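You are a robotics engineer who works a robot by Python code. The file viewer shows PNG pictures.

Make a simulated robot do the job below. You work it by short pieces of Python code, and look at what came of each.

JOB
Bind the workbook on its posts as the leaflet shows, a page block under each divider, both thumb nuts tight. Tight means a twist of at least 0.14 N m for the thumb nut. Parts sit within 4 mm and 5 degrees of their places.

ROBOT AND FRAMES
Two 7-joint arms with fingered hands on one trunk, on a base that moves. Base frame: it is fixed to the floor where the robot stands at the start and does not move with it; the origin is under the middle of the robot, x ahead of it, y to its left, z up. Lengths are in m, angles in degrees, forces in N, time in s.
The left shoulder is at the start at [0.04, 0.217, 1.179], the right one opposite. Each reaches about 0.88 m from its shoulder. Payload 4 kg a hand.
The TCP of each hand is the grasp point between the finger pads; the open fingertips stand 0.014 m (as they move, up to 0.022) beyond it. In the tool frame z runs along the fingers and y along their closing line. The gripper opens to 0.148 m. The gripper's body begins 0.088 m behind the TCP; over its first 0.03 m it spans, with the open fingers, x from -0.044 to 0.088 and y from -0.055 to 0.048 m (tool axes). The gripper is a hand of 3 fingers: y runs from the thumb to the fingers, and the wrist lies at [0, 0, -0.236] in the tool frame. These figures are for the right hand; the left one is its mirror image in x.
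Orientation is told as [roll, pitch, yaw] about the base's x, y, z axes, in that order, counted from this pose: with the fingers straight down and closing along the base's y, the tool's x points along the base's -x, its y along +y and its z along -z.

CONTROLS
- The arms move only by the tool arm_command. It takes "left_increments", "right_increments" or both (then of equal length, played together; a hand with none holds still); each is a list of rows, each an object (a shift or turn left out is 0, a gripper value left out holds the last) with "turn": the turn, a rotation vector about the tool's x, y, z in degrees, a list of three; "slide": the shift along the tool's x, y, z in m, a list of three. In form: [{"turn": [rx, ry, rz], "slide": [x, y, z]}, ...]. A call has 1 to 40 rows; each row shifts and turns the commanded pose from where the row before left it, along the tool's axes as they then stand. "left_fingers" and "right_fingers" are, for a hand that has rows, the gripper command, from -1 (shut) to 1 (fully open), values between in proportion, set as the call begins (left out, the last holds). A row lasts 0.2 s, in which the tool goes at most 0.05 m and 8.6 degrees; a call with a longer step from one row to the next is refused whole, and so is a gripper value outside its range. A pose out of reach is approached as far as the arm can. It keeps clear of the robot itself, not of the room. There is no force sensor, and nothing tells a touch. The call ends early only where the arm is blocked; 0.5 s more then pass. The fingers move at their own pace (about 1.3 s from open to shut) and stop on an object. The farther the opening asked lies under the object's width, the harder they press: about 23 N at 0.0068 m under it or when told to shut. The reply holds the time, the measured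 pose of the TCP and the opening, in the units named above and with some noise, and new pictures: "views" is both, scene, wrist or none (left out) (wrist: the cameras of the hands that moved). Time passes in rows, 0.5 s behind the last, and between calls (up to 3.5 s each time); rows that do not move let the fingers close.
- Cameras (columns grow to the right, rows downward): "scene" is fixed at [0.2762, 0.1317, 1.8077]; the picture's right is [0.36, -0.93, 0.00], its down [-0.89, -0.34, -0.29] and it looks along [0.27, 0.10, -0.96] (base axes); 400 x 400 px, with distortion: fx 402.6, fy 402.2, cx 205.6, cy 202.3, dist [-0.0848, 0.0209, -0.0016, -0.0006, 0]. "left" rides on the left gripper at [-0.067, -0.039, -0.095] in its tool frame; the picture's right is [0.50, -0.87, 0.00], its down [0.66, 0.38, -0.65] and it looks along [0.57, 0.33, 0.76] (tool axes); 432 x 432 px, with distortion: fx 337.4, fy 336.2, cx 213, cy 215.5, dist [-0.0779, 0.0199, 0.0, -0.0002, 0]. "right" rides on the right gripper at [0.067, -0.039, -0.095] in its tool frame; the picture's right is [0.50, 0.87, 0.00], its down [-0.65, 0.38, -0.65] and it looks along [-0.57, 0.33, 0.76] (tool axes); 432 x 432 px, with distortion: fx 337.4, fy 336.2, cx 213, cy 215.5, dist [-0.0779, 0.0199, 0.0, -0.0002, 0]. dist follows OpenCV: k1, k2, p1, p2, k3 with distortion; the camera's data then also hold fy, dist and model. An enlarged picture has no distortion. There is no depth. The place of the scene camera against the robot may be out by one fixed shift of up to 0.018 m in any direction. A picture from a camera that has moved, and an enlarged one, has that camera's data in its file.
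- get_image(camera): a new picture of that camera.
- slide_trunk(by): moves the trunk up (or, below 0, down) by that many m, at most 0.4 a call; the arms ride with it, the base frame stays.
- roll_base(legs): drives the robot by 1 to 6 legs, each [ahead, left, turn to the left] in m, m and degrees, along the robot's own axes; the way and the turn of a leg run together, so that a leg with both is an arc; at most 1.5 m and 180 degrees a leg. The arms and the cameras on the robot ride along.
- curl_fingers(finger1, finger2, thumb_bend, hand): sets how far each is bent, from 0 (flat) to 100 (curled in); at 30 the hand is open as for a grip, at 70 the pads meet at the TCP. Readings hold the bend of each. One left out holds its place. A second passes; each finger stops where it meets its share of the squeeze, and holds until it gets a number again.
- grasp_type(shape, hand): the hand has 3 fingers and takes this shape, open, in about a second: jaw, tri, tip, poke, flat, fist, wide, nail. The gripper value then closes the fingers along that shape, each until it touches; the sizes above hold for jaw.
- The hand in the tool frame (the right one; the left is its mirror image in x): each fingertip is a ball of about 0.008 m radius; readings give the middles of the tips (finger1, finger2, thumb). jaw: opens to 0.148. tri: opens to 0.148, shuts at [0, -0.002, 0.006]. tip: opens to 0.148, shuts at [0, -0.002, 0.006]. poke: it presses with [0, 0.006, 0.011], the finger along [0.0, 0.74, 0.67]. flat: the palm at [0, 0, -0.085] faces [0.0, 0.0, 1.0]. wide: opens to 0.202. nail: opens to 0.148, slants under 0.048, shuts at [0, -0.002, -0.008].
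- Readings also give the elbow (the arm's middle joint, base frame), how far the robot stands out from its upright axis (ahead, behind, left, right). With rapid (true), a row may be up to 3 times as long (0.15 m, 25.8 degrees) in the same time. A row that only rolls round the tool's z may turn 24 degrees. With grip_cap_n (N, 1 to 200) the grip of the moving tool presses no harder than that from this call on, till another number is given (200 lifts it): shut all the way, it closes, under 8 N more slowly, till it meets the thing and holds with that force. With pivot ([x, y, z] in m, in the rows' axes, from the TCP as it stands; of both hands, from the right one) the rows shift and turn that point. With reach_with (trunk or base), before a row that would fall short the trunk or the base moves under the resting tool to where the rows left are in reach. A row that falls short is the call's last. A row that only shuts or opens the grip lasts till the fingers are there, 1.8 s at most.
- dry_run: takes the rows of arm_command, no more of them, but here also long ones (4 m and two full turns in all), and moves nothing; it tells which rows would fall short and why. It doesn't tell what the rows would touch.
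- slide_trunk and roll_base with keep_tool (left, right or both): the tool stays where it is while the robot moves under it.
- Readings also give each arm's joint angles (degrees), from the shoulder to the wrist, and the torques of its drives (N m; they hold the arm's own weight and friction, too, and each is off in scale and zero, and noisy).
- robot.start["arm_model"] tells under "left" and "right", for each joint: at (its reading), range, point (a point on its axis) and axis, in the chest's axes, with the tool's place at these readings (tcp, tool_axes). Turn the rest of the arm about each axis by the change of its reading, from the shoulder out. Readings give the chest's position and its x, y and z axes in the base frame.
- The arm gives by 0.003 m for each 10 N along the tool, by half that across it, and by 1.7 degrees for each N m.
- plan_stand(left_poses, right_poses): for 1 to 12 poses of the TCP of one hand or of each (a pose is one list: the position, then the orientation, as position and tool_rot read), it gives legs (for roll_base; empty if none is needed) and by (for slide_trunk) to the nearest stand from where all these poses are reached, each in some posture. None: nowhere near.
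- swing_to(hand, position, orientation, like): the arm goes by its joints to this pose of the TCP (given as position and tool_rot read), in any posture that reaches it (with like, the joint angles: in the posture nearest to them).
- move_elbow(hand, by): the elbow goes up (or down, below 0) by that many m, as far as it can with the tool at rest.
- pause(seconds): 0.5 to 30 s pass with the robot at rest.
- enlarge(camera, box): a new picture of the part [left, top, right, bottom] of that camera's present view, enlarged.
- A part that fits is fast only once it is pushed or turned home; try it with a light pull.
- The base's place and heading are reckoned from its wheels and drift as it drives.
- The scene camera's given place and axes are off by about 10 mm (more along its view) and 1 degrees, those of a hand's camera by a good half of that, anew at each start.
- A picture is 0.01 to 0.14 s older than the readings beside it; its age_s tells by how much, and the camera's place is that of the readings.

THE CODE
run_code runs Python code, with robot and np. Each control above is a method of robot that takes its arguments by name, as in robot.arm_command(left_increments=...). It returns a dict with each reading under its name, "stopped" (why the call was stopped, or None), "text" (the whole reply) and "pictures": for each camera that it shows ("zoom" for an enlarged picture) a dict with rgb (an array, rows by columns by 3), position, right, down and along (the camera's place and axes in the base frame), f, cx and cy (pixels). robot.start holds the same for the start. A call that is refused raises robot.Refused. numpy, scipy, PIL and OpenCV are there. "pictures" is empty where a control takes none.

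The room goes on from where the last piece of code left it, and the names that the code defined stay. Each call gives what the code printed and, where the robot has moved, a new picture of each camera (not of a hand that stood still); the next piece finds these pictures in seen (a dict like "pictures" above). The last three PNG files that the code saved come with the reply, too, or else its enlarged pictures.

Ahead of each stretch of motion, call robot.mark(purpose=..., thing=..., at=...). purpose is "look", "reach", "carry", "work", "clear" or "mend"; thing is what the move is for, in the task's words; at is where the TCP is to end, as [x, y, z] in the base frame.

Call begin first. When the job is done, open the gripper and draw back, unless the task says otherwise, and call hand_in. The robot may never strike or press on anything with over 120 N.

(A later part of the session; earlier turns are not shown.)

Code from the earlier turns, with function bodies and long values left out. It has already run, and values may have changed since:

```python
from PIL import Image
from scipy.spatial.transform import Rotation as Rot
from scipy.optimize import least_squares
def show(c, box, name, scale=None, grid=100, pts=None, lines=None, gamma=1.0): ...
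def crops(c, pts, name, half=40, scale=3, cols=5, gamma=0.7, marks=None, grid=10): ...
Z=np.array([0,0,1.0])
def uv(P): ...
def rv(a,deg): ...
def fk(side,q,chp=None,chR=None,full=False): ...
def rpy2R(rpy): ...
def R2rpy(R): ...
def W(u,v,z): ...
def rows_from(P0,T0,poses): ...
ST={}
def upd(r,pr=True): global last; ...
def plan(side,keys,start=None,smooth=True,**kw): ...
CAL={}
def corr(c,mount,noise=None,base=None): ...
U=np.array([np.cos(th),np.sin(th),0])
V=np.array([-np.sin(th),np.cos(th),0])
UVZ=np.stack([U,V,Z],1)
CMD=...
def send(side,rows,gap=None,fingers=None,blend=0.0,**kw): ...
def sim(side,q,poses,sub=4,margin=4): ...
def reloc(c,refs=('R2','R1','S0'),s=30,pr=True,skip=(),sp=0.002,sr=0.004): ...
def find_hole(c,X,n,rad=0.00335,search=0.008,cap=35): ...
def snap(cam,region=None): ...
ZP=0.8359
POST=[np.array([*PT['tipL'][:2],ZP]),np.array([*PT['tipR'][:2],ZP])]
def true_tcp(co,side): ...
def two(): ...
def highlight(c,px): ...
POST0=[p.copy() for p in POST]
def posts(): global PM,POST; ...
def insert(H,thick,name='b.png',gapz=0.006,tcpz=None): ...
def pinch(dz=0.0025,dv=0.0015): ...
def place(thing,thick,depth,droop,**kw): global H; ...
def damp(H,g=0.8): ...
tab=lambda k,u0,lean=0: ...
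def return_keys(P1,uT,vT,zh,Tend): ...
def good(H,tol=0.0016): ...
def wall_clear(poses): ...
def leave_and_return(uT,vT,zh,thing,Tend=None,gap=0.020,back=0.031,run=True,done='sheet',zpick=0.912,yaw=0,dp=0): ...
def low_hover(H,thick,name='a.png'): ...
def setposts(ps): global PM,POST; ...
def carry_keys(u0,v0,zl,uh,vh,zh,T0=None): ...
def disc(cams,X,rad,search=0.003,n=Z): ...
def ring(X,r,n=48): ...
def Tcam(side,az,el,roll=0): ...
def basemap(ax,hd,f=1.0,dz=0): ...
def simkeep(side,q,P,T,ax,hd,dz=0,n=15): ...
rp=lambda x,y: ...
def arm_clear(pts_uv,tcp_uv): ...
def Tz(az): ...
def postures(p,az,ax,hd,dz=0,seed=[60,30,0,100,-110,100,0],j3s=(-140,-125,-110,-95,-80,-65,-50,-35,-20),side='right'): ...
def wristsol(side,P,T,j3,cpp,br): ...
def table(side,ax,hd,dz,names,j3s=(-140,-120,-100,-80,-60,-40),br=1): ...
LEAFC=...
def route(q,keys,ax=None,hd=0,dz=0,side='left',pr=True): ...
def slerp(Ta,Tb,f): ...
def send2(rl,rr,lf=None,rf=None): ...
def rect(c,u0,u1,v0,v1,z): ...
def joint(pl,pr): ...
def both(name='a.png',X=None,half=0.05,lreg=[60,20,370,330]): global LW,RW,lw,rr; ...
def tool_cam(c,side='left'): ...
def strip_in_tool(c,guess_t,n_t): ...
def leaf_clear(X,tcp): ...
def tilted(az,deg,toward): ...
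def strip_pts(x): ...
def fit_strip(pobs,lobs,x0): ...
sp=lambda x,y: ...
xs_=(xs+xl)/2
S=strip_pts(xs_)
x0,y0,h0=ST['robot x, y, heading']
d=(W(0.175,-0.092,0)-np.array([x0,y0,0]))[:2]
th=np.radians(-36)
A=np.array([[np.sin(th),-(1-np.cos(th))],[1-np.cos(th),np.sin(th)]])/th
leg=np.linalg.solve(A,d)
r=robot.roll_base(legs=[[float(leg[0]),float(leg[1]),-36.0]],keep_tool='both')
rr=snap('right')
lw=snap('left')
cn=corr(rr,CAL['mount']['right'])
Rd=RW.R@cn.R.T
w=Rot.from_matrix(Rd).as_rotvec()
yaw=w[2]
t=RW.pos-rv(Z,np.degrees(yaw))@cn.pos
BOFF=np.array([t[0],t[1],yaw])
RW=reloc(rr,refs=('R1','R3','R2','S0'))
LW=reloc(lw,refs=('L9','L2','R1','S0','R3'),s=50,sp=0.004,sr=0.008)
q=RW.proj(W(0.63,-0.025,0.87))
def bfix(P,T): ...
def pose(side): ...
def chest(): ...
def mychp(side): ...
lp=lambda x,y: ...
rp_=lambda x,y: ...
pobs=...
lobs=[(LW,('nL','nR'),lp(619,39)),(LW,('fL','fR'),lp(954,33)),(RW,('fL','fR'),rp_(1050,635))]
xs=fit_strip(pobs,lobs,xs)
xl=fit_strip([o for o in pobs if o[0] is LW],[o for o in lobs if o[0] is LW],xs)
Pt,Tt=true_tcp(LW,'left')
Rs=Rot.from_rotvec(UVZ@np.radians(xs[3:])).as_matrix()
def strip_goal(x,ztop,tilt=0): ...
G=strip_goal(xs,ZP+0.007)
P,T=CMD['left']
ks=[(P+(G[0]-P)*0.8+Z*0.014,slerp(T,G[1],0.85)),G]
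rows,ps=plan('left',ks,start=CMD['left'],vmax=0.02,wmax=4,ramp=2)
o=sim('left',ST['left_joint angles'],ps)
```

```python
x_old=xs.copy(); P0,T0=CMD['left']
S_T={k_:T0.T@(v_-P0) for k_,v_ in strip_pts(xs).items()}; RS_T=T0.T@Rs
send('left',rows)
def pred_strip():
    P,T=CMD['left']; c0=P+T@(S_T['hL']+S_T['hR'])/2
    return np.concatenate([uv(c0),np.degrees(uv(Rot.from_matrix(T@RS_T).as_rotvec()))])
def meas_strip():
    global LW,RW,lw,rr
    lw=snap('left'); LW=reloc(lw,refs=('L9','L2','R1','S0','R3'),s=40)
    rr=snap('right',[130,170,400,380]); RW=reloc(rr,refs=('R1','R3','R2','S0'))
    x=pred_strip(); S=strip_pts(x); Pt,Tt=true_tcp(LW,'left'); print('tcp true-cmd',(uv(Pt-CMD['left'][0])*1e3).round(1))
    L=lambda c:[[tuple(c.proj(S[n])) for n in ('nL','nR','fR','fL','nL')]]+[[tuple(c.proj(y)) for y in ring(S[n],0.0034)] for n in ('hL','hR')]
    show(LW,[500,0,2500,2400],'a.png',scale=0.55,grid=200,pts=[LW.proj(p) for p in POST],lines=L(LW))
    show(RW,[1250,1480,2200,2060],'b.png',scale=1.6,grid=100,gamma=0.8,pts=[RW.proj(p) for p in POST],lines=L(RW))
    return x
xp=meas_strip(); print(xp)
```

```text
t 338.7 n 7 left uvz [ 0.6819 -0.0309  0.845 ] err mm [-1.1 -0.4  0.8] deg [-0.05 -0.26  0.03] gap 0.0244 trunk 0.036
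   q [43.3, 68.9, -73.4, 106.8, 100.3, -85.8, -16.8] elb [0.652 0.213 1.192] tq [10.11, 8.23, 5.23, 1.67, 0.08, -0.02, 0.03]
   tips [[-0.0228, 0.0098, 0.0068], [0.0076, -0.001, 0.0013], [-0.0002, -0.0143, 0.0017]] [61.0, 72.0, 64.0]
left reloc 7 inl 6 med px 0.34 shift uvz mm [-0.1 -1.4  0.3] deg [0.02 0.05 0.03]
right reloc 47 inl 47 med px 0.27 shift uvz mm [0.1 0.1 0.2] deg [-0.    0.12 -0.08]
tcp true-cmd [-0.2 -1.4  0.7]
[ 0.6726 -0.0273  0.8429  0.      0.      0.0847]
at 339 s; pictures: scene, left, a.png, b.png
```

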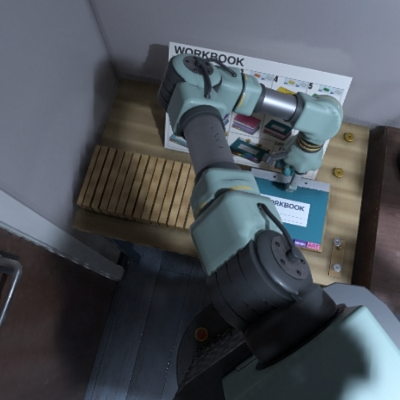

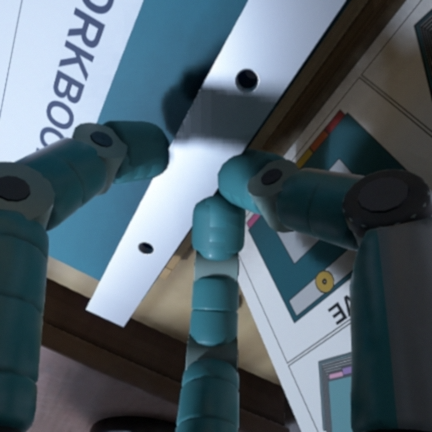

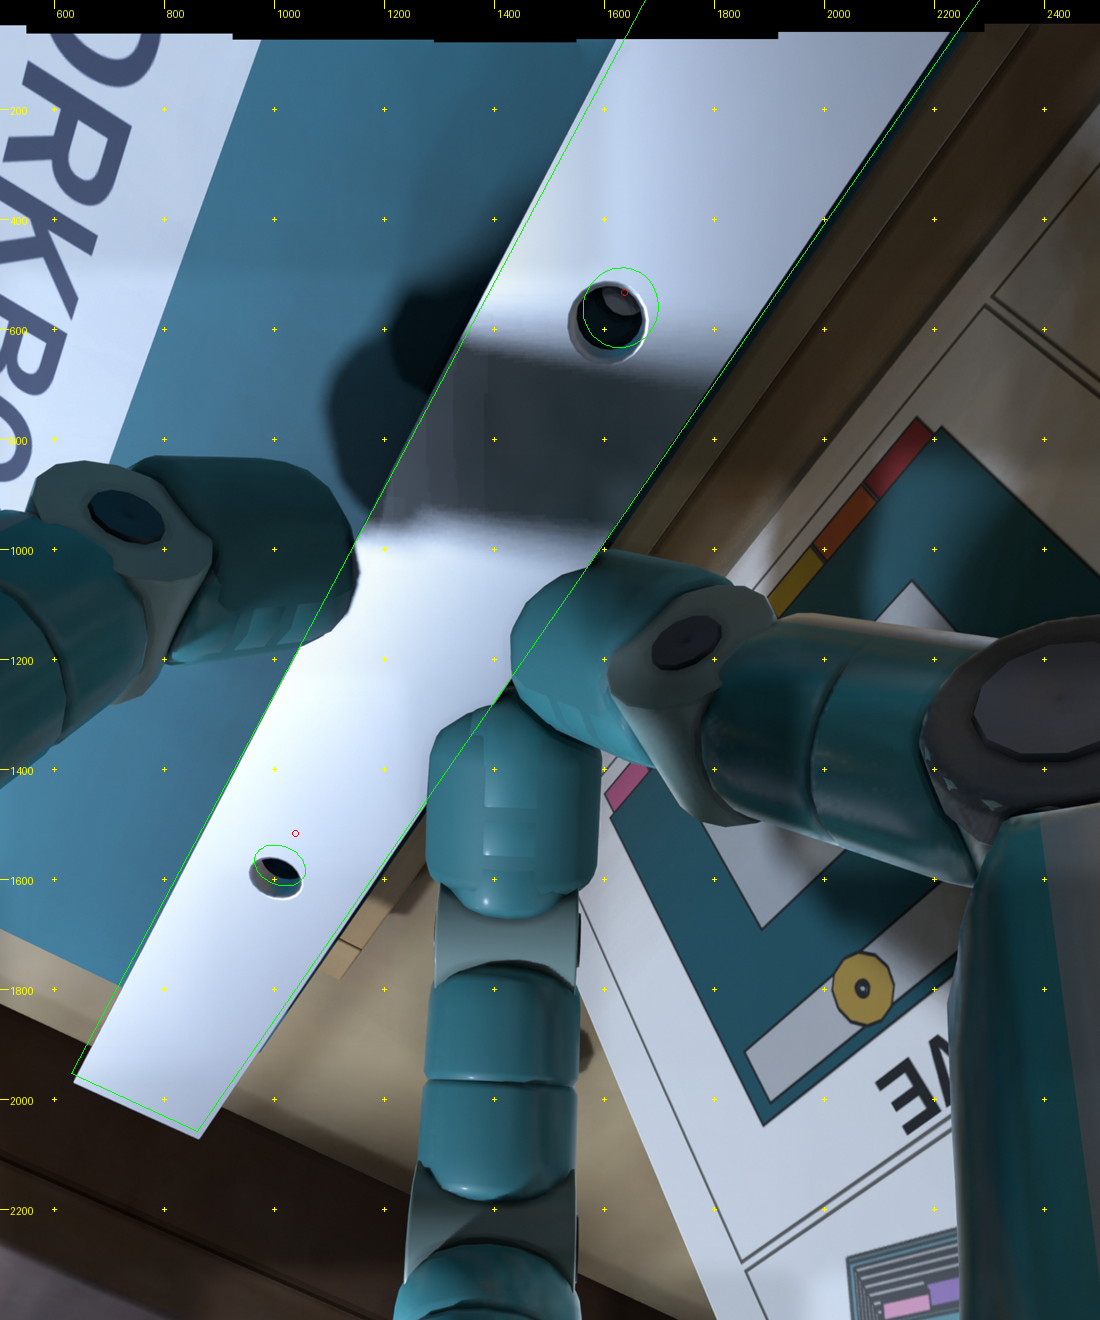

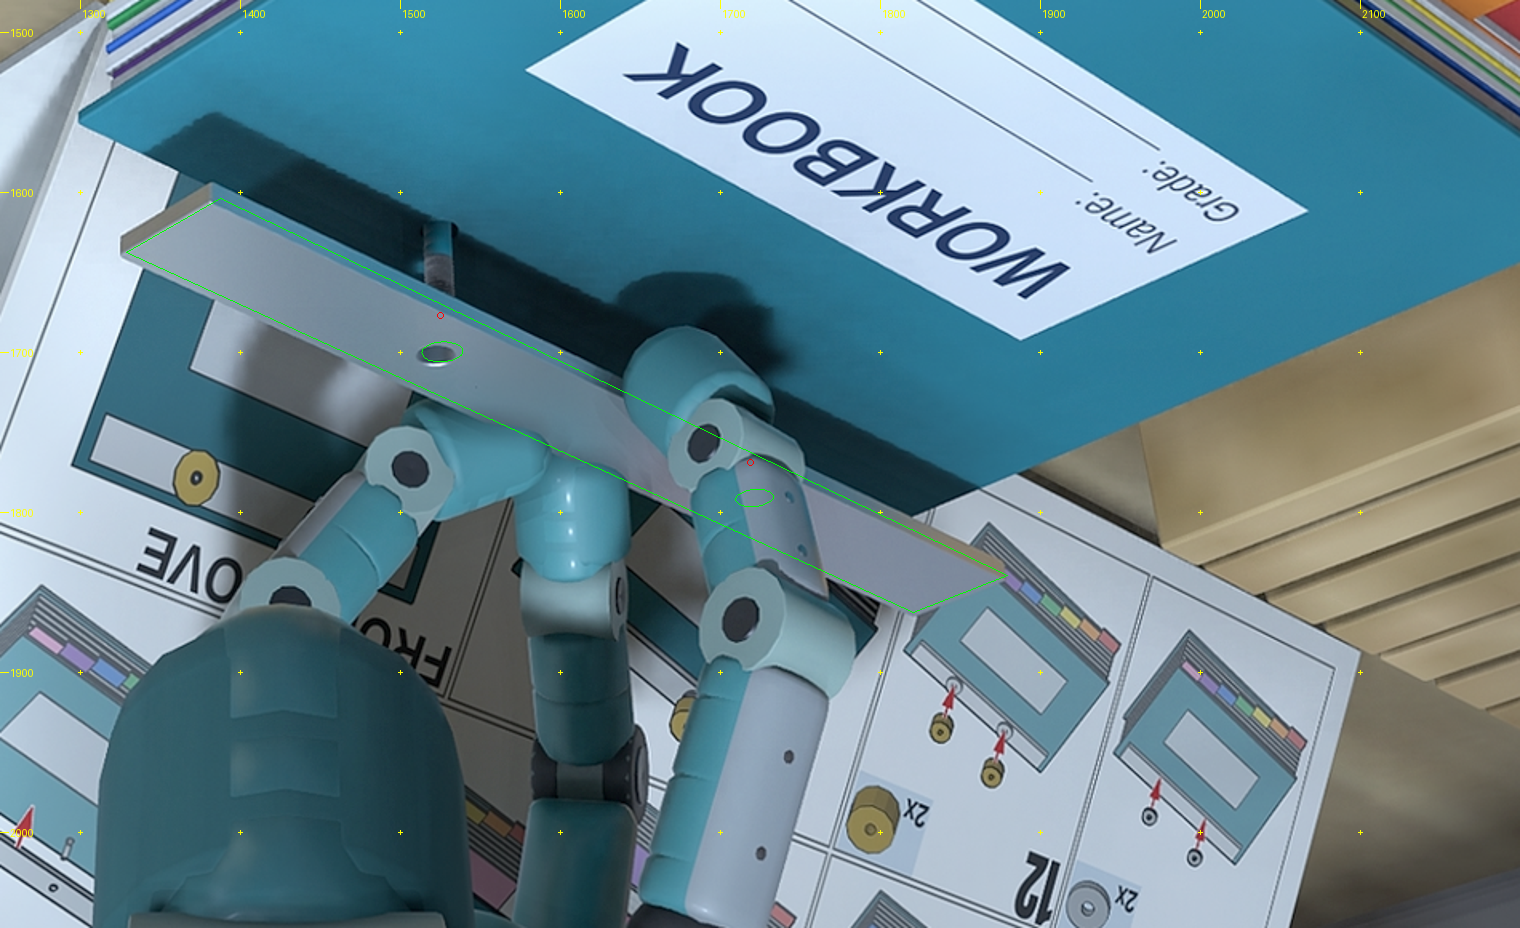

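```python
pobs=[(LW,'hL',lp(608,322)),(LW,'hR',lp(276,878)),(LW,'nR',lp(73,1081)),(LW,'fR',lp(199,1139)),(RW,'hR',rp_(436,355)),(RW,'nR',rp_(212,201)),(RW,'fR',rp_(121,255)),(RW,'nL',rp_(1006,577)),(RW,'fL',rp_(915,614))]
lobs=[(LW,('nL','nR'),lp(615,39)),(LW,('fL','fR'),lp(948,33))]
xs=fit_strip(pobs,lobs,xp); xl=fit_strip([o for o in pobs if o[0] is LW],lobs,xs)
for x in (xs,xl):
    S=strip_pts(x); print([(uv(S[n]-p)*1e3).round(2) for n,p in zip(('hL','hR'),POST)])
Pt,Tt=true_tcp(LW,'left'); print([uv(Pt+Tt@np.array(t)).round(4) for t in ST['left_fingertips']])
crops(LW,[LW.proj(POST[0])],'c.png',half=130,scale=3,gamma=0.5)
```

```text
pose [ 0.6725 -0.0284  0.8437] rot about u,v,z [ 0.15 -0.12  0.53] res mm [ 0.16 -0.23  0.1  -0.3  -0.2   0.18 -0.12  0.1   0.08 -0.2  -0.16 -0.11 -0.36 -0.    0.3   0.03 -0.11  0.09  0.07  0.09]
pose [ 0.6725 -0.0286  0.8441] rot about u,v,z [ 0.5  -0.39  0.6 ] res mm [-0.05  0.03  0.02 -0.13  0.    0.04  0.    0.02 -0.08  0.11]
[array([-0.41, -1.16,  7.95]), array([ 0.21, -1.09,  7.74])]
[array([-0.5 , -1.33,  8.52]), array([ 0.23, -1.26,  7.83])]
[array([ 0.6574, -0.0285,  0.8424]), array([ 0.6895, -0.0349,  0.8423]), array([ 0.6896, -0.0194,  0.8425])]
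at 339 s; pictures: c.png
```

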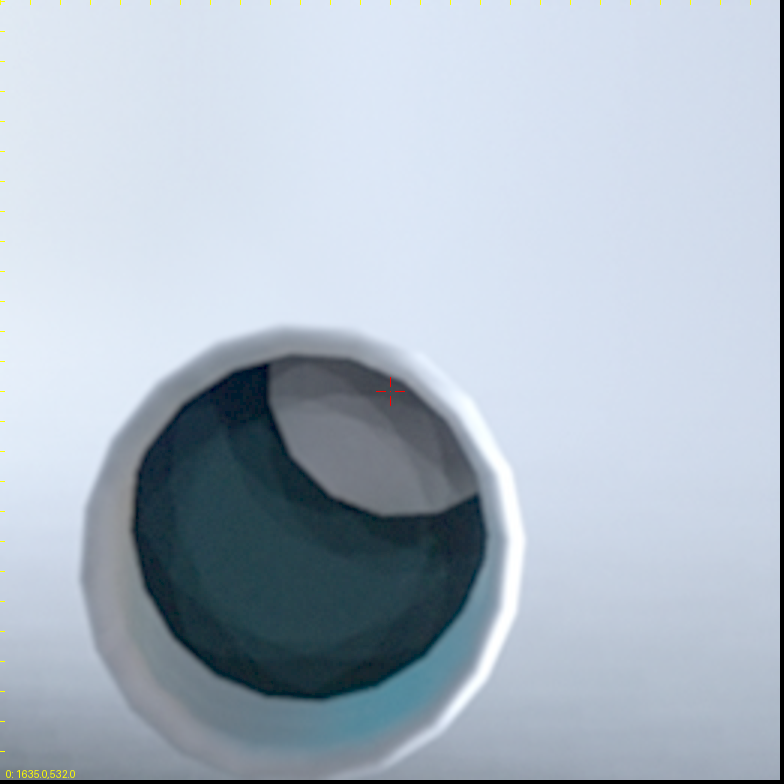

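```python
xm=(xs+xl)/2; xm[3]*=0.5; xm[4]=0
P,T=CMD['left']; S_T={k_:T.T@(v_-P) for k_,v_ in strip_pts(xm).items()}; RS_T=T.T@Rot.from_rotvec(UVZ@np.radians(xm[3:])).as_matrix()
G1=strip_goal(xm,ZP+0.006); G2=strip_goal(xm,0.8335)
r1=rows_from(P,T,[G1]); r2,_=plan('left',[G2],start=G1,vmax=0.003,ramp=0.5)
send('left',r1+r2)
xp=meas_strip(); print(xp)
```

```text
t 340.0 n 4 left uvz [ 0.6833 -0.0289  0.8331] err mm [ 0.2  0.5 -0.7] deg [ 0.08 -0.12 -0.07] gap 0.0244 trunk 0.036
   q [42.1, 68.3, -73.5, 105.4, 99.1, -84.4, -18.6] elb [0.648 0.218 1.189] tq [9.64, 9.21, 5.18, 1.71, 0.02, 0.04, -0.08]
   tips [[-0.0228, 0.0098, 0.0068], [0.0076, -0.001, 0.0013], [-0.0002, -0.0143, 0.0017]] [61.0, 72.0, 64.0]
left reloc 5 inl 5 med px 0.26 shift uvz mm [-0.9 -1.7  1. ] deg [ 0.04 -0.02  0.05]
right reloc 47 inl 47 med px 0.29 shift uvz mm [0.1 0.1 0.3] deg [-0.01  0.14 -0.08]
tcp true-cmd [-0.2 -0.6  0.2]
[ 0.6726 -0.0273  0.8335  0.     -0.      0.0847]
at 340 s; pictures: scene, left, a.png, b.png
```

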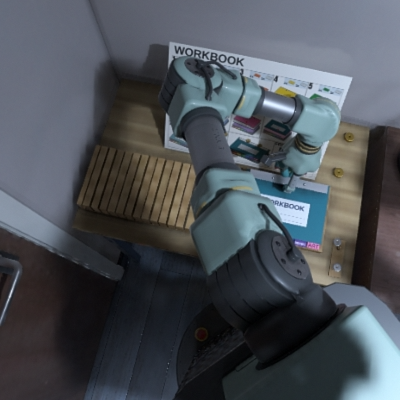

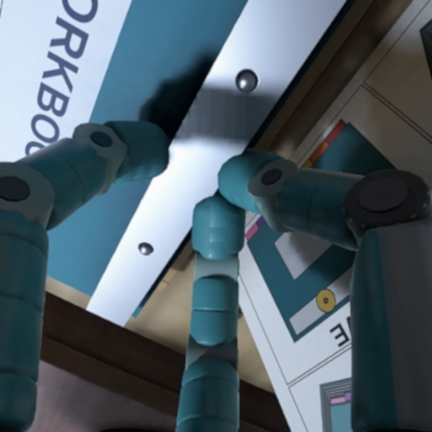

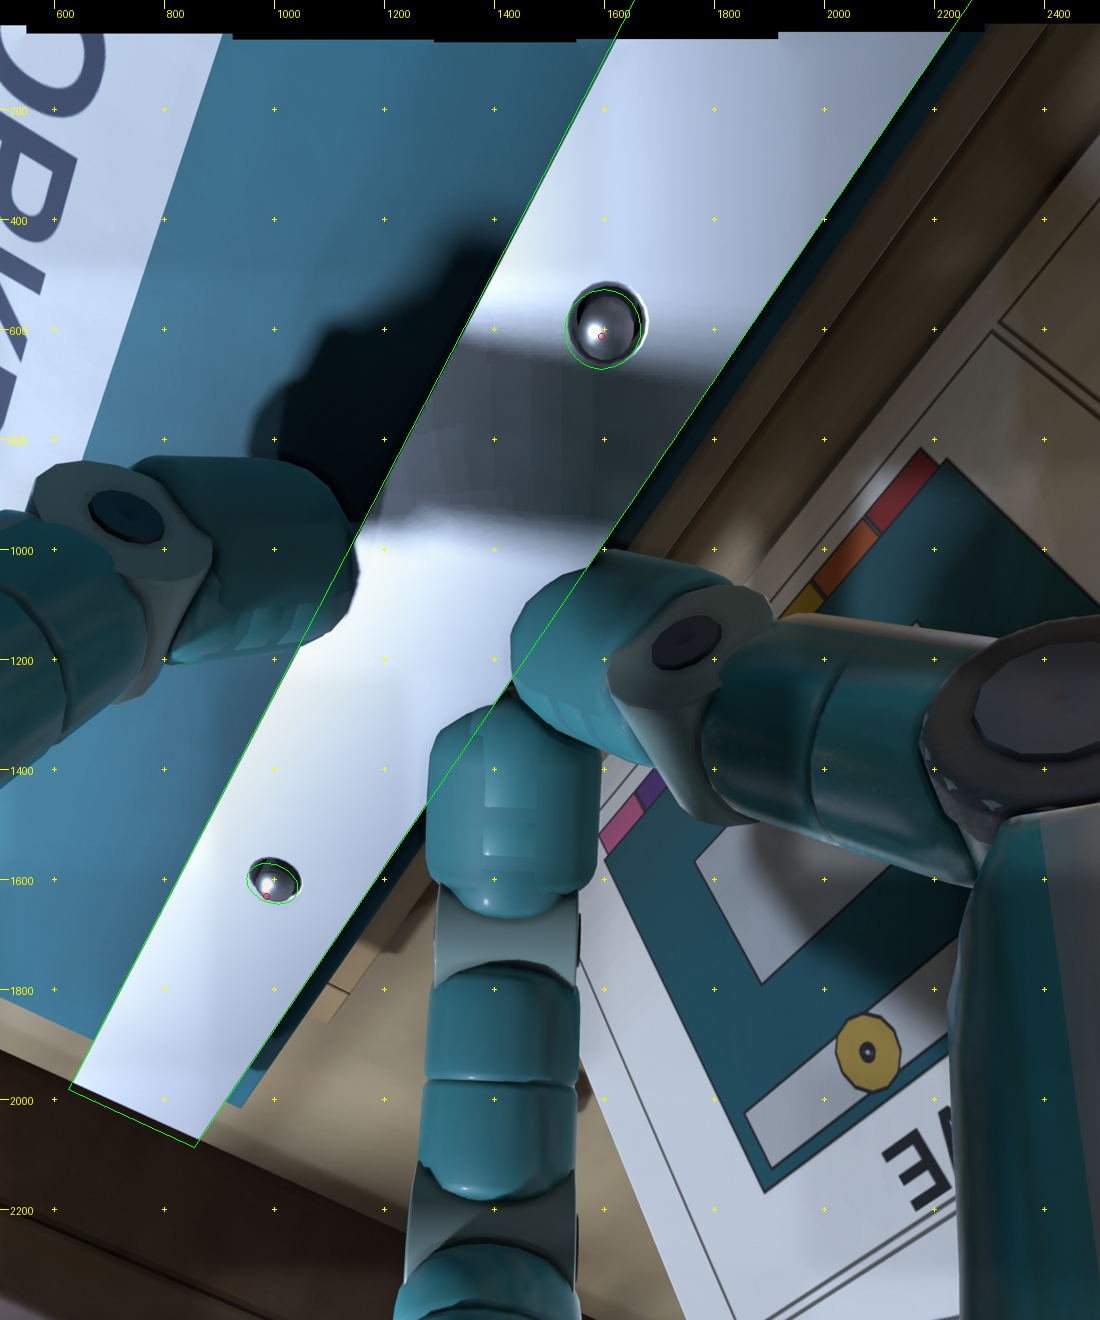

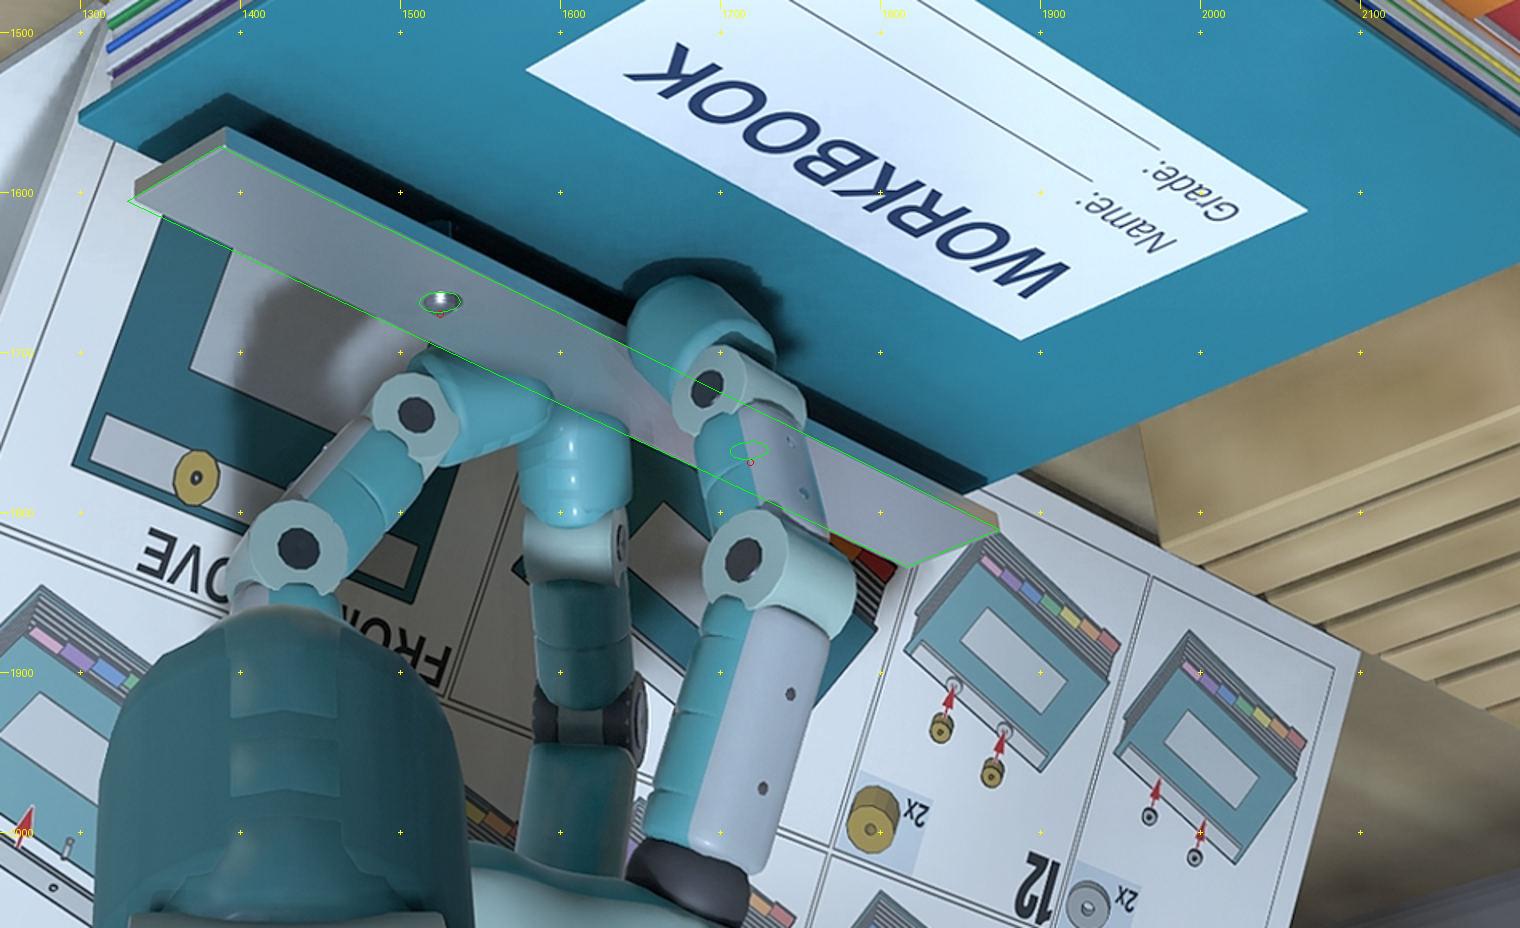

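```python
def left_clear(ps,q0=None,pr=True):
    o=sim('left',ST['left_joint angles'] if q0 is None else q0,ps); cp=mychp('left'); cR=chest()[1]; out=[]
    Pr,Tr=CMD['right']; rt=np.array([uv(Pr+Tr@np.array(t)) for t in ST['right_fingertips']]+[uv(Pr+Tr@(np.array(t)*0.7+[0,0,-0.04])) for t in ST['right_fingertips']])
    for (q,e),(P_,T_) in zip(o,ps):
        _,_,pts,_=fk('left',q,chp=cp,chR=cR,full=True); X=pts@UVZ; w=uv(P_-0.236*T_[:,2]); cam=uv(P_+T_@np.array([-0.075,-0.043,-0.105]))
        ax_=uv(P_)+np.linspace(0.37,1,6)[:,None]*(w-uv(P_))
        out.append((leaf_clear(X,uv(P_)),np.linalg.norm(LEAFC-cam,axis=1).min()-0.025,arm_clear(X,uv(P_)),min(np.linalg.norm(rt[:,None]-ax_[None],axis=2).min()-0.065,np.linalg.norm(rt-cam,axis=1).min()-0.035),0.918-max(w[0]+0.056,cam[0]+0.025),q[3]))
    out=np.array(out)
    if pr: print('  leaf %.3f cam-leaf %.3f lamp %.3f right hand %.3f wall %.3f'%tuple(out[:,:5].min(0)),'j4',out[:,5].min().round(),out[:,5].max().round(),'end q',np.round(o[-1][0]))
    return o
W2=W(0.4957,-0.1936,0.7757)
P,T=CMD['left']
p1=[(P,T),(P+Z*0.003,T),(P+Z*0.011,T),(P+Z*0.018,T)]; r1=rows_from(P,T,p1)
T2=Tz(-90)
ks=[(W(0.655,-0.05,0.868),slerp(T,T2,0.2)),(W(0.53,-0.17,0.865),slerp(T,T2,0.85)),(W(0.4975,-0.192,0.825),T2),(W(0.4957,-0.1936,0.783),T2)]
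r2,p2=plan('left',ks,start=p1[-1],ramp=2.5,vmax=0.035)
t=robot.dry_run(left_increments=r1+r2)['text'].split('\n')[0]; print(len(r2),t); left_clear(p1+p2)
print(np.array([uv(p) for p,_ in p2]).round(3))
if 'every row' in t:
    robot.mark(purpose='clear',thing='metal strip',at=p1[-1][0].tolist())
    r=send('left',r1,gap=0.045)
    both('a.png',X=(POST[0]+POST[1])/2,half=0.11)
```

```text
12 every row is in reach
  leaf 0.053 cam-leaf 0.116 lamp 0.078 right hand 0.035 wall 0.139 j4 105.0 128.0 end q [  41.   36.  -87.  117.   75. -103.   67.]
[[ 0.678 -0.033  0.855]
 [ 0.665 -0.042  0.865]
 [ 0.64  -0.063  0.868]
 [ 0.616 -0.086  0.868]
 [ 0.594 -0.109  0.867]
 [ 0.571 -0.132  0.867]
 [ 0.548 -0.155  0.866]
 [ 0.523 -0.175  0.862]
 [ 0.503 -0.188  0.84 ]
 [ 0.496 -0.193  0.809]
 [ 0.496 -0.194  0.79 ]
 [ 0.496 -0.194  0.783]]
t 342.1 n 4 left uvz [ 0.6825 -0.0302  0.8514] err mm [-0.6 -0.8 -0.4] deg [ 0.08 -0.12 -0.07] gap 0.0455 trunk 0.036
   q [43.8, 69.6, -73.2, 107.7, 101.2, -86.7, -16.8] elb [0.65  0.217 1.197] tq [10.24, 8.79, 5.36, 1.98, 0.15, -0.16, 0.08]
   tips [[-0.0265, 0.0151, 0.0055], [0.0262, 0.0154, 0.0059], [-0.0005, -0.0309, 0.0059]] [58.0, 58.0, 57.0]
at 342 s; pictures: scene, left, a.png
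```

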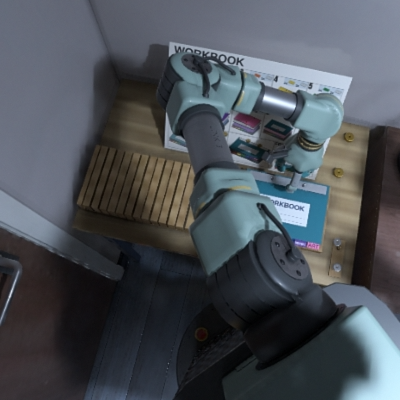

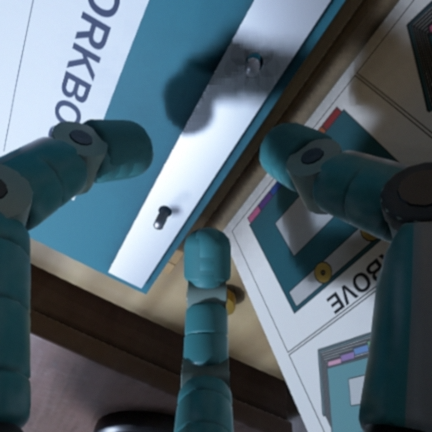

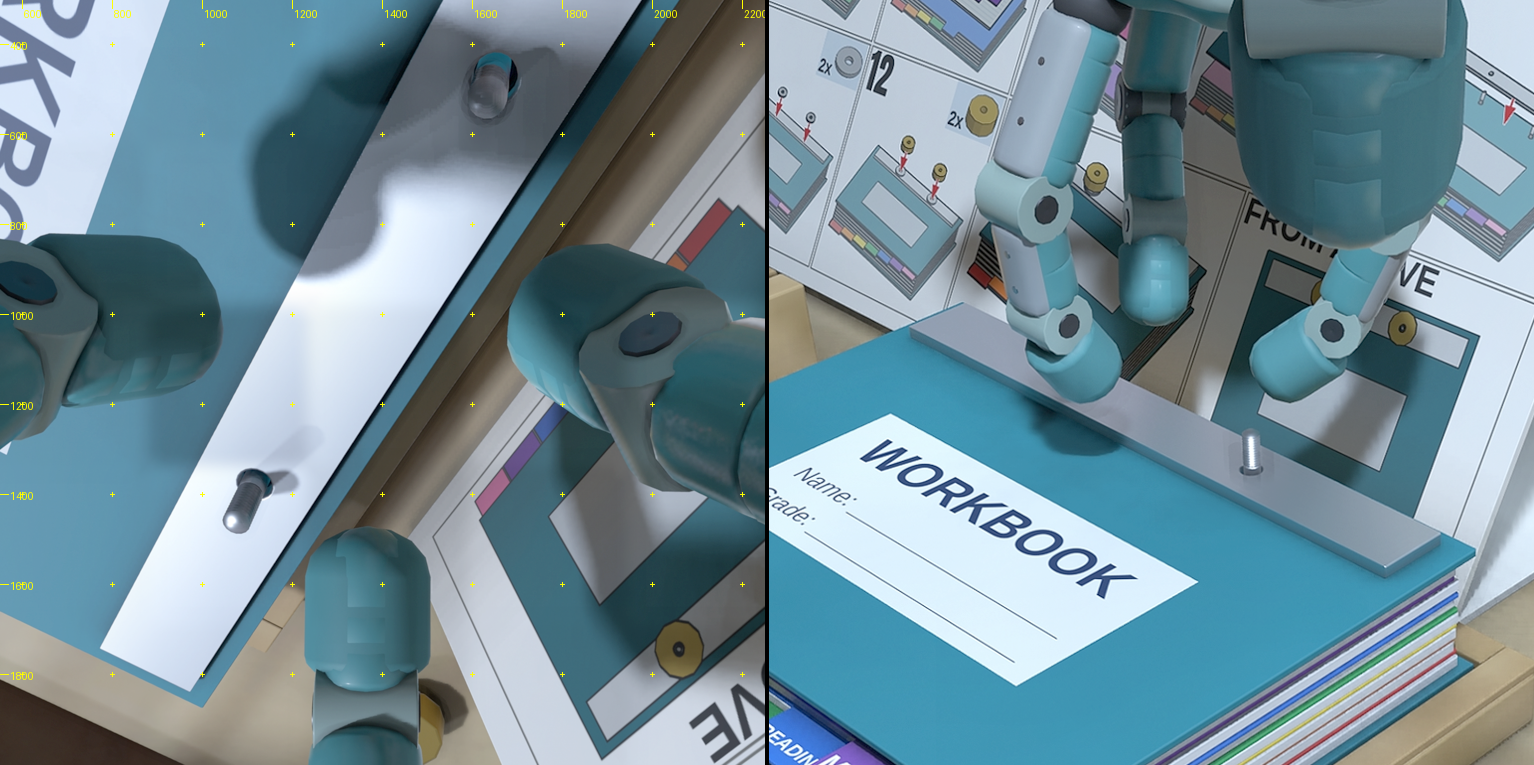

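```python
robot.mark(purpose='reach',thing='washer',at=W(0.4957,-0.1936,0.7808).tolist())
r=send('left',r2,gap=0.034)
both('a.png',X=W2,half=0.045)
P,T=CMD['left']; Pt,Tt=true_tcp(LW,'left'); print('tcp',uv(Pt))
kc=tool_cam(lw); Xt=Tt.T@(W2-Pt)
for rad in (0.0098,0.010,0.0102):
    p,sc=find_hole(kc,Xt,Tt.T@Z,rad,0.003); print(rad,p,sc,uv(LW.onz(*p,0.7757)))
rr=snap('right',[130,170,400,380]); RW=reloc(rr,refs=('R1','R3','R2','S0'))
ss=snap('scene',[250,145,345,290]); setposts(posts()); print([uv(p) for p in POST])
```

```text
t 345.4 n 12 left uvz [ 0.4933 -0.1953  0.7825] err mm [-2.4 -1.7 -0.5] deg [-0.2 -0.2  0.2] gap 0.0334 trunk 0.036
   q [41.2, 35.9, -87.5, 117.4, 74.4, -102.6, 67.1] elb [0.626 0.048 1.068] tq [10.75, 2.91, 3.93, 4.53, -0.12, 0.06, -0.02]
   tips [[-0.0208, 0.0117, 0.0053], [0.0213, 0.0121, 0.0059], [-0.0003, -0.0255, 0.0061]] [61.0, 61.0, 61.0]
tcp [ 0.4942 -0.1956  0.7822]
0.0098 [1417.3695 1249.8782] 0.26159322 [ 0.4959 -0.193   0.7757]
0.01 [1414.3239 1250.5988] 0.33053443 [ 0.4958 -0.1932  0.7757]
0.0102 [1414.3436 1254.9778] 0.19696347 [ 0.4961 -0.1933  0.7757]
right reloc 23 inl 23 med px 0.22 shift uvz mm [-0.2 -1.2  0. ] deg [-0.02  0.07 -0.03]
post shift mm [0.28 0.32 0.  ] 89.0
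post shift mm [2.54 3.31 0.  ] 123.0
[array([0.6736, 0.0126, 0.8359]), array([ 0.676 , -0.0644,  0.8359])]
at 345 s; pictures: scene, left, a.png
```

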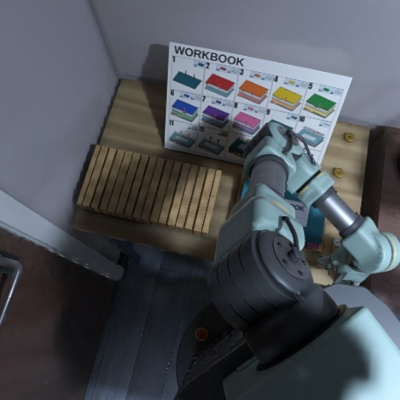

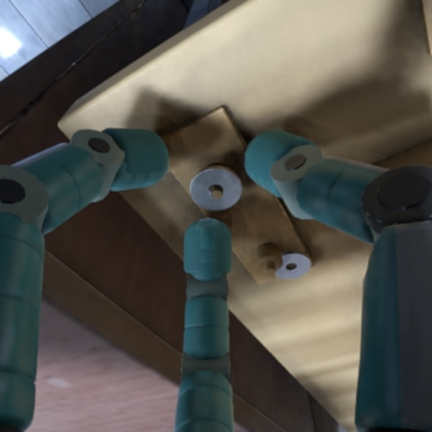

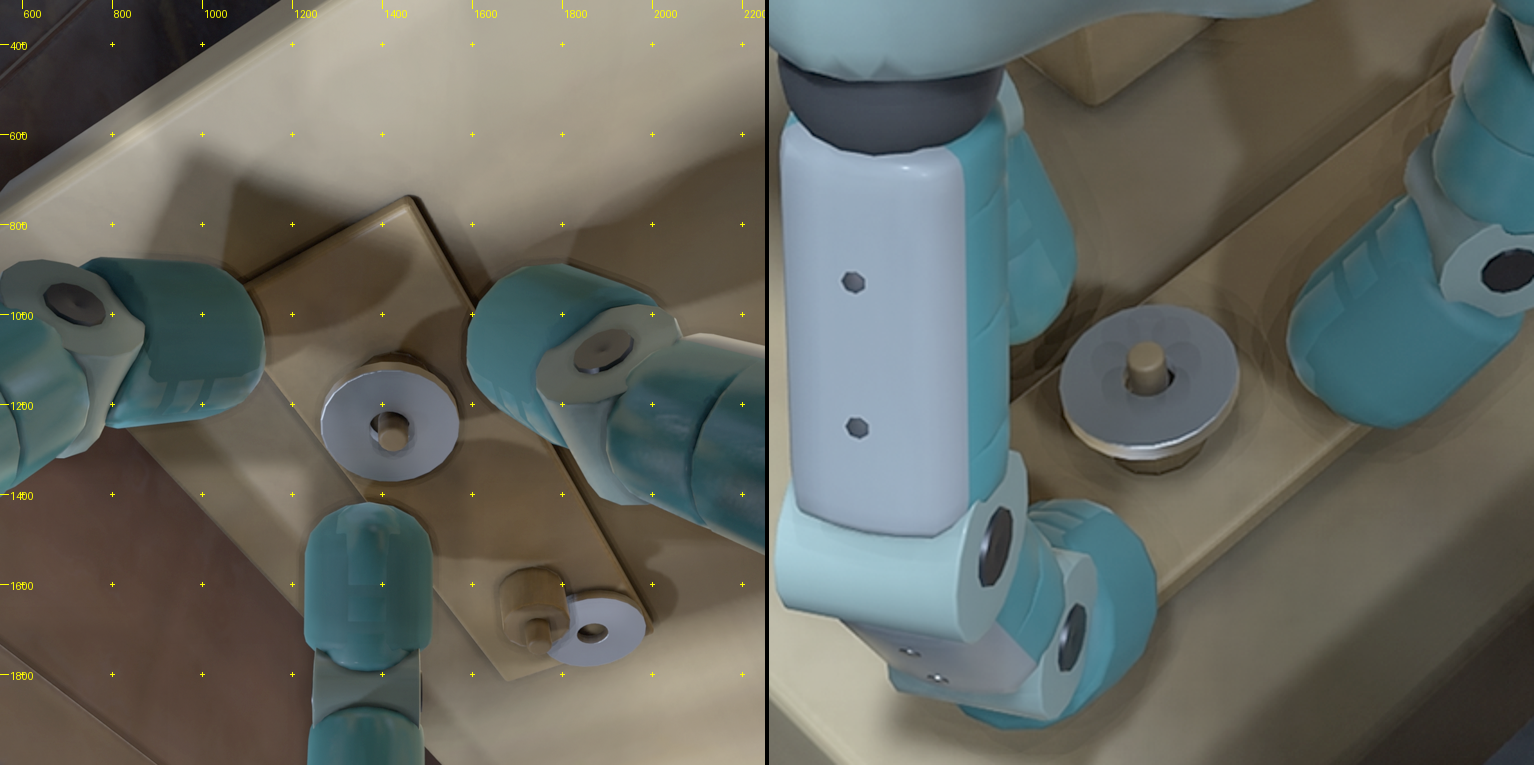

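```python
setposts([POST0[0]+U*-0.00078+V*0.00038,POST0[1]+U*-0.00075+V*0.00037]); print([uv(p) for p in POST])
P,T=CMD['left']; d=W(0.4957,-0.1936,0.7808)-Pt; print(uv(d))
send('left',rows_from(P,T,[(P+d,T)]))
robot.mark(purpose='reach',thing='washer',at=W(0.4957,-0.1936,0.7808).tolist())
send('left',[{}],fingers=-1,grip_cap_n=6)
both('a.png',X=W2,half=0.045)
```

```text
[array([0.6726, 0.0127, 0.8359]), array([ 0.6727, -0.0674,  0.8359])]
[ 0.0015  0.002  -0.0014]
t 346.2 n 1 left uvz [ 0.4954 -0.1924  0.7805] err mm [-1.8 -0.9 -1.1] deg [-0.3 -0.1  0.2] gap 0.0334 trunk 0.036
   q [40.9, 36.3, -87.4, 117.3, 74.0, -102.2, 66.6] elb [0.626 0.05  1.067] tq [10.52, 3.19, 3.77, 3.86, -0.13, 0.06, -0.01]
   tips [[-0.0208, 0.0117, 0.0053], [0.0213, 0.0121, 0.0059], [-0.0003, -0.0255, 0.0061]] [61.0, 61.0, 61.0]
t 347.6 n 1 left uvz [ 0.4946 -0.1914  0.7802] err mm [-2.5  0.2 -1.4] deg [-0.2 -0.2  0.1] gap 0.0144 trunk 0.036
   q [40.9, 36.3, -87.4, 117.3, 74.0, -102.1, 66.5] elb [0.628 0.053 1.065] tq [11.37, 2.1, 4.28, 4.22, -0.06, 0.31, -0.01]
   tips [[-0.0133, 0.0069, 0.0064], [0.0137, 0.0087, 0.0058], [-0.0006, -0.0148, 0.0062]] [66.0, 66.0, 67.0]
at 348 s; pictures: scene, left, a.png
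```

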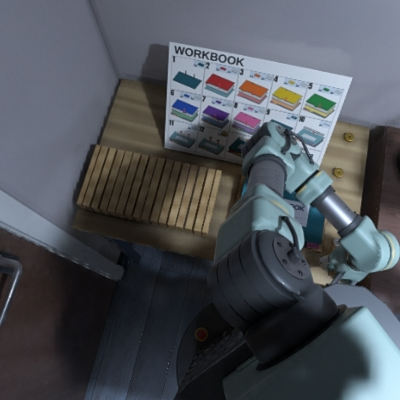

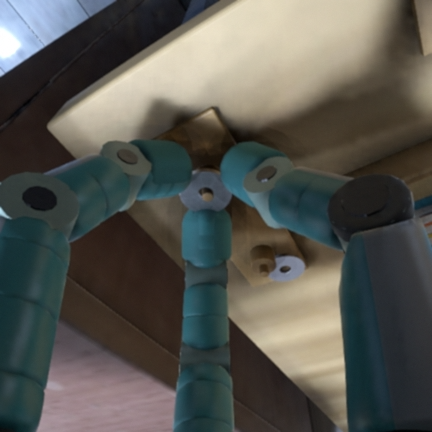

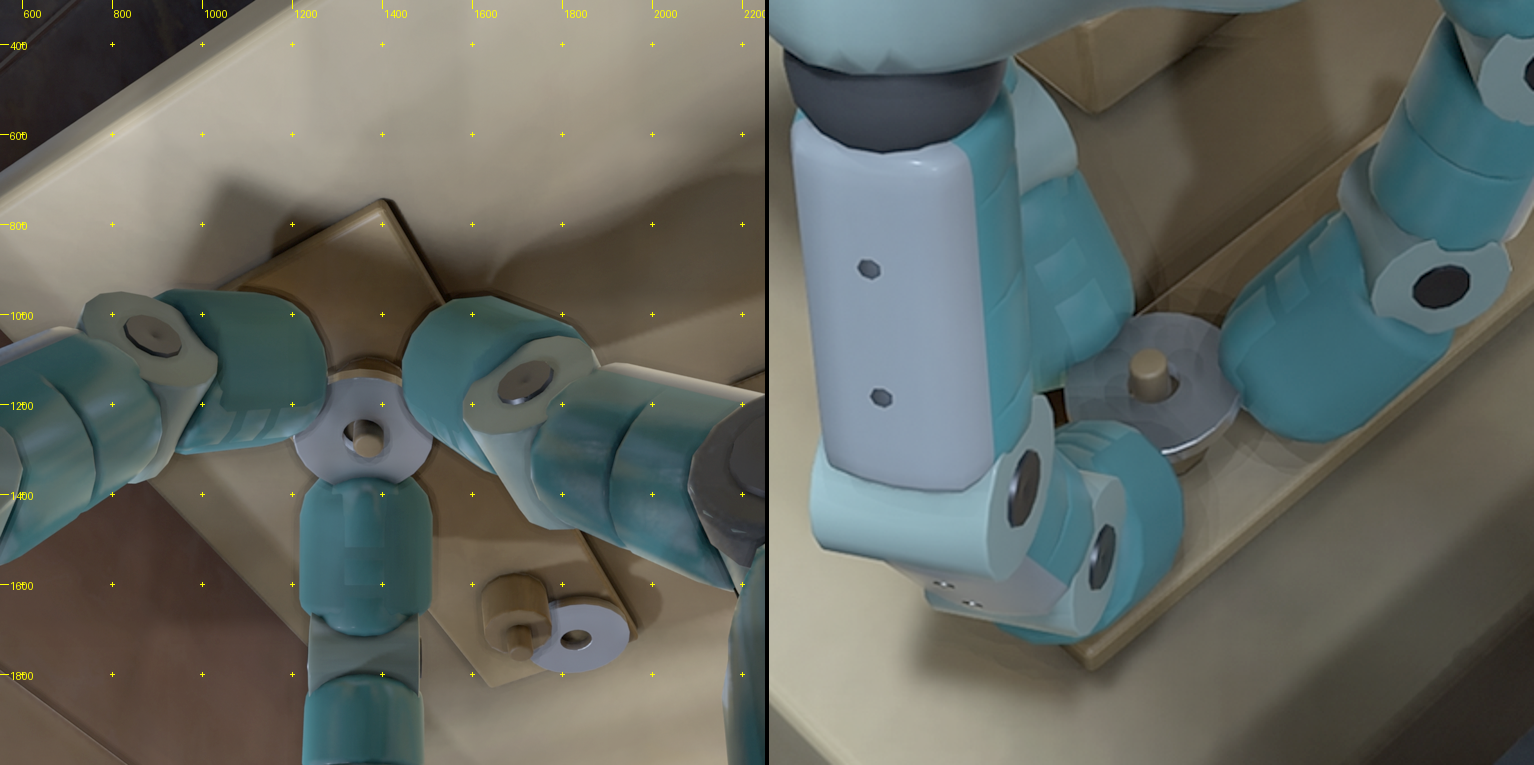

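```python
P,T=CMD['left']
robot.mark(purpose='carry',thing='washer',at=(POST[0]+Z*0.003).tolist())
send('left',rows_from(P,T,[(P+Z*h,T) for h in (0.003,0.009,0.017,0.024)]))
both('a.png',X=CMD['left'][0],half=0.045)
```

```text
t 349.0 n 4 left uvz [ 0.4967 -0.1917  0.8042] err mm [-0.5 -0.1 -1.4] deg [-0.2 -0.1  0.1] gap 0.0139 trunk 0.036
   q [43.5, 37.2, -87.6, 121.3, 77.9, -105.4, 70.2] elb [0.636 0.051 1.076] tq [12.16, 2.91, 4.02, 4.11, 0.06, -0.03, 0.0]
   tips [[-0.0131, 0.0054, 0.0048], [0.0134, 0.0082, 0.0055], [0.0006, -0.0131, 0.0057]] [67.0, 67.0, 67.0]
at 349 s; pictures: scene, left, a.png
```

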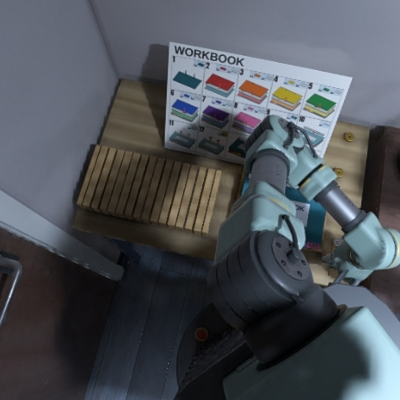

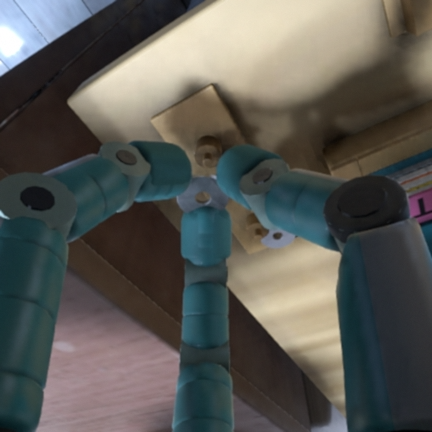

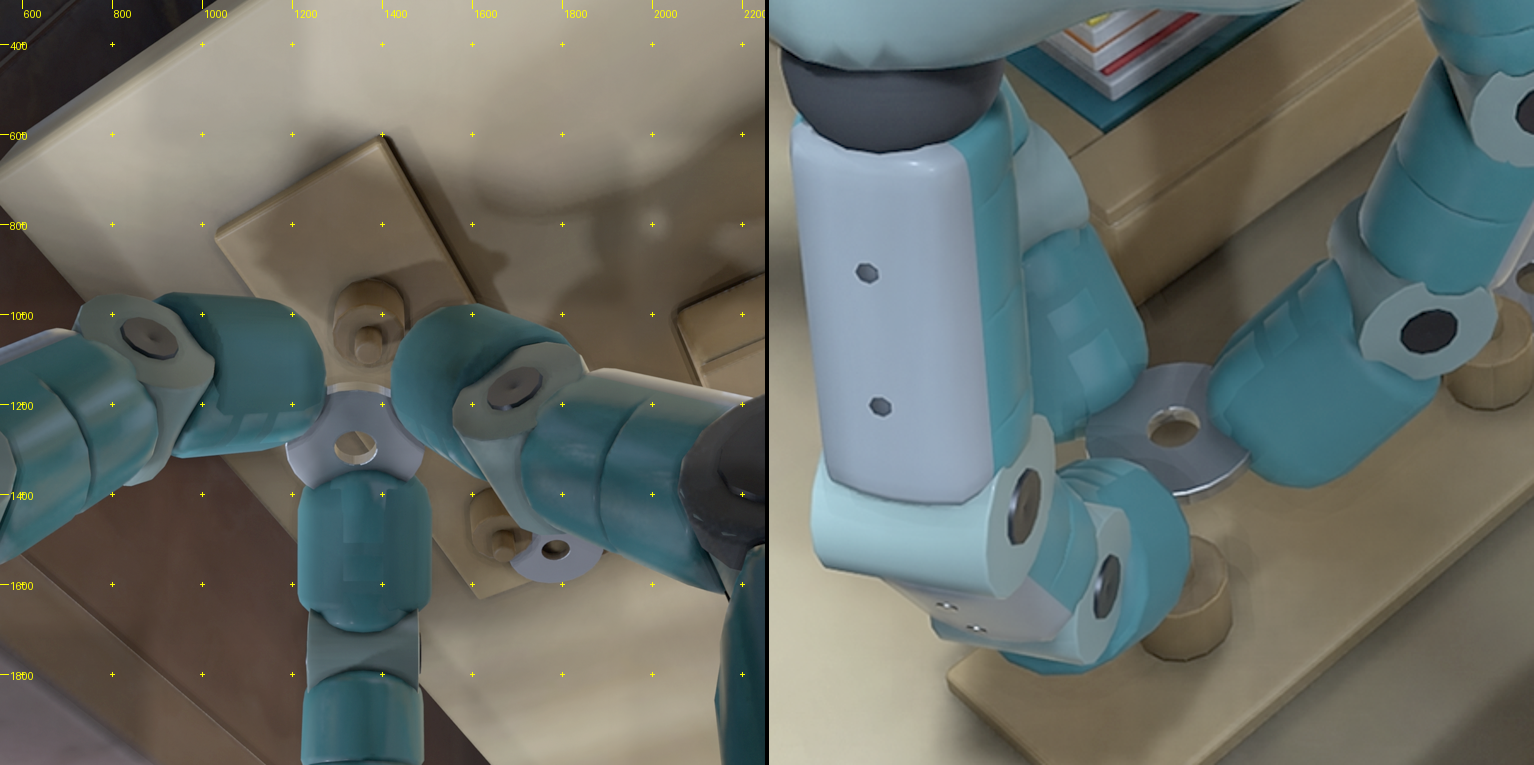

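```python
old=lw
def fit_circle(cams_pts,rad,X0,n0=Z,free_r=False):
    """cams_pts: list of (cam, Nx2 pixel points on the circle)"""
    a0=np.cross(n0,V); a0/=np.linalg.norm(a0); b0=np.cross(n0,a0)
    def unpack(x): n=n0+a0*x[3]+b0*x[4]; return X0+x[:3]*1e-3,n/np.linalg.norm(n)
    def res(x):
        C,n=unpack(x); r=[]
        for c,pp,rr_ in cams_pts:
            for p in pp:
                d=c.ray(*p); Y=c.pos+d*((C-c.pos)@n)/(d@n); r.append((np.linalg.norm(Y-C)-rr_)*1e3)
        return np.array(r)
    r=least_squares(res,np.zeros(5),loss='soft_l1',f_scale=0.1); C,n=unpack(r.x); return C,n,r.fun
both('a.png',X=CMD['left'][0],half=0.045)
rr=snap('right',[130,60,400,380]); RW=reloc(rr,refs=('R1','R3','R2','S0'))
A=show(LW,[1140,1100,1540,1450],None,scale=2,grid=50,gamma=0.7); q=RW.proj(CMD['left'][0]-Z*0.007); print(q)
B=show(RW,[int(q[0])-100,int(q[1])-88,int(q[0])+100,int(q[1])+87],None,scale=4,grid=20,gamma=0.7)
M=Image.new('RGB',(1604,700)); M.paste(A,(0,0)); M.paste(B,(804,0)); M.save('b.png')
print(np.abs(old.img[1150:1400,1180:1500].astype(float)-lw.img[1150:1400,1180:1500]).mean())
```

```text
right reloc 29 inl 28 med px 0.3 shift uvz mm [-0.2 -1.3 -0.3] deg [-0.01  0.03 -0.01]
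[1712.6209  969.0782]
1.6289791666666666
at 349 s; pictures: a.png, b.png
```

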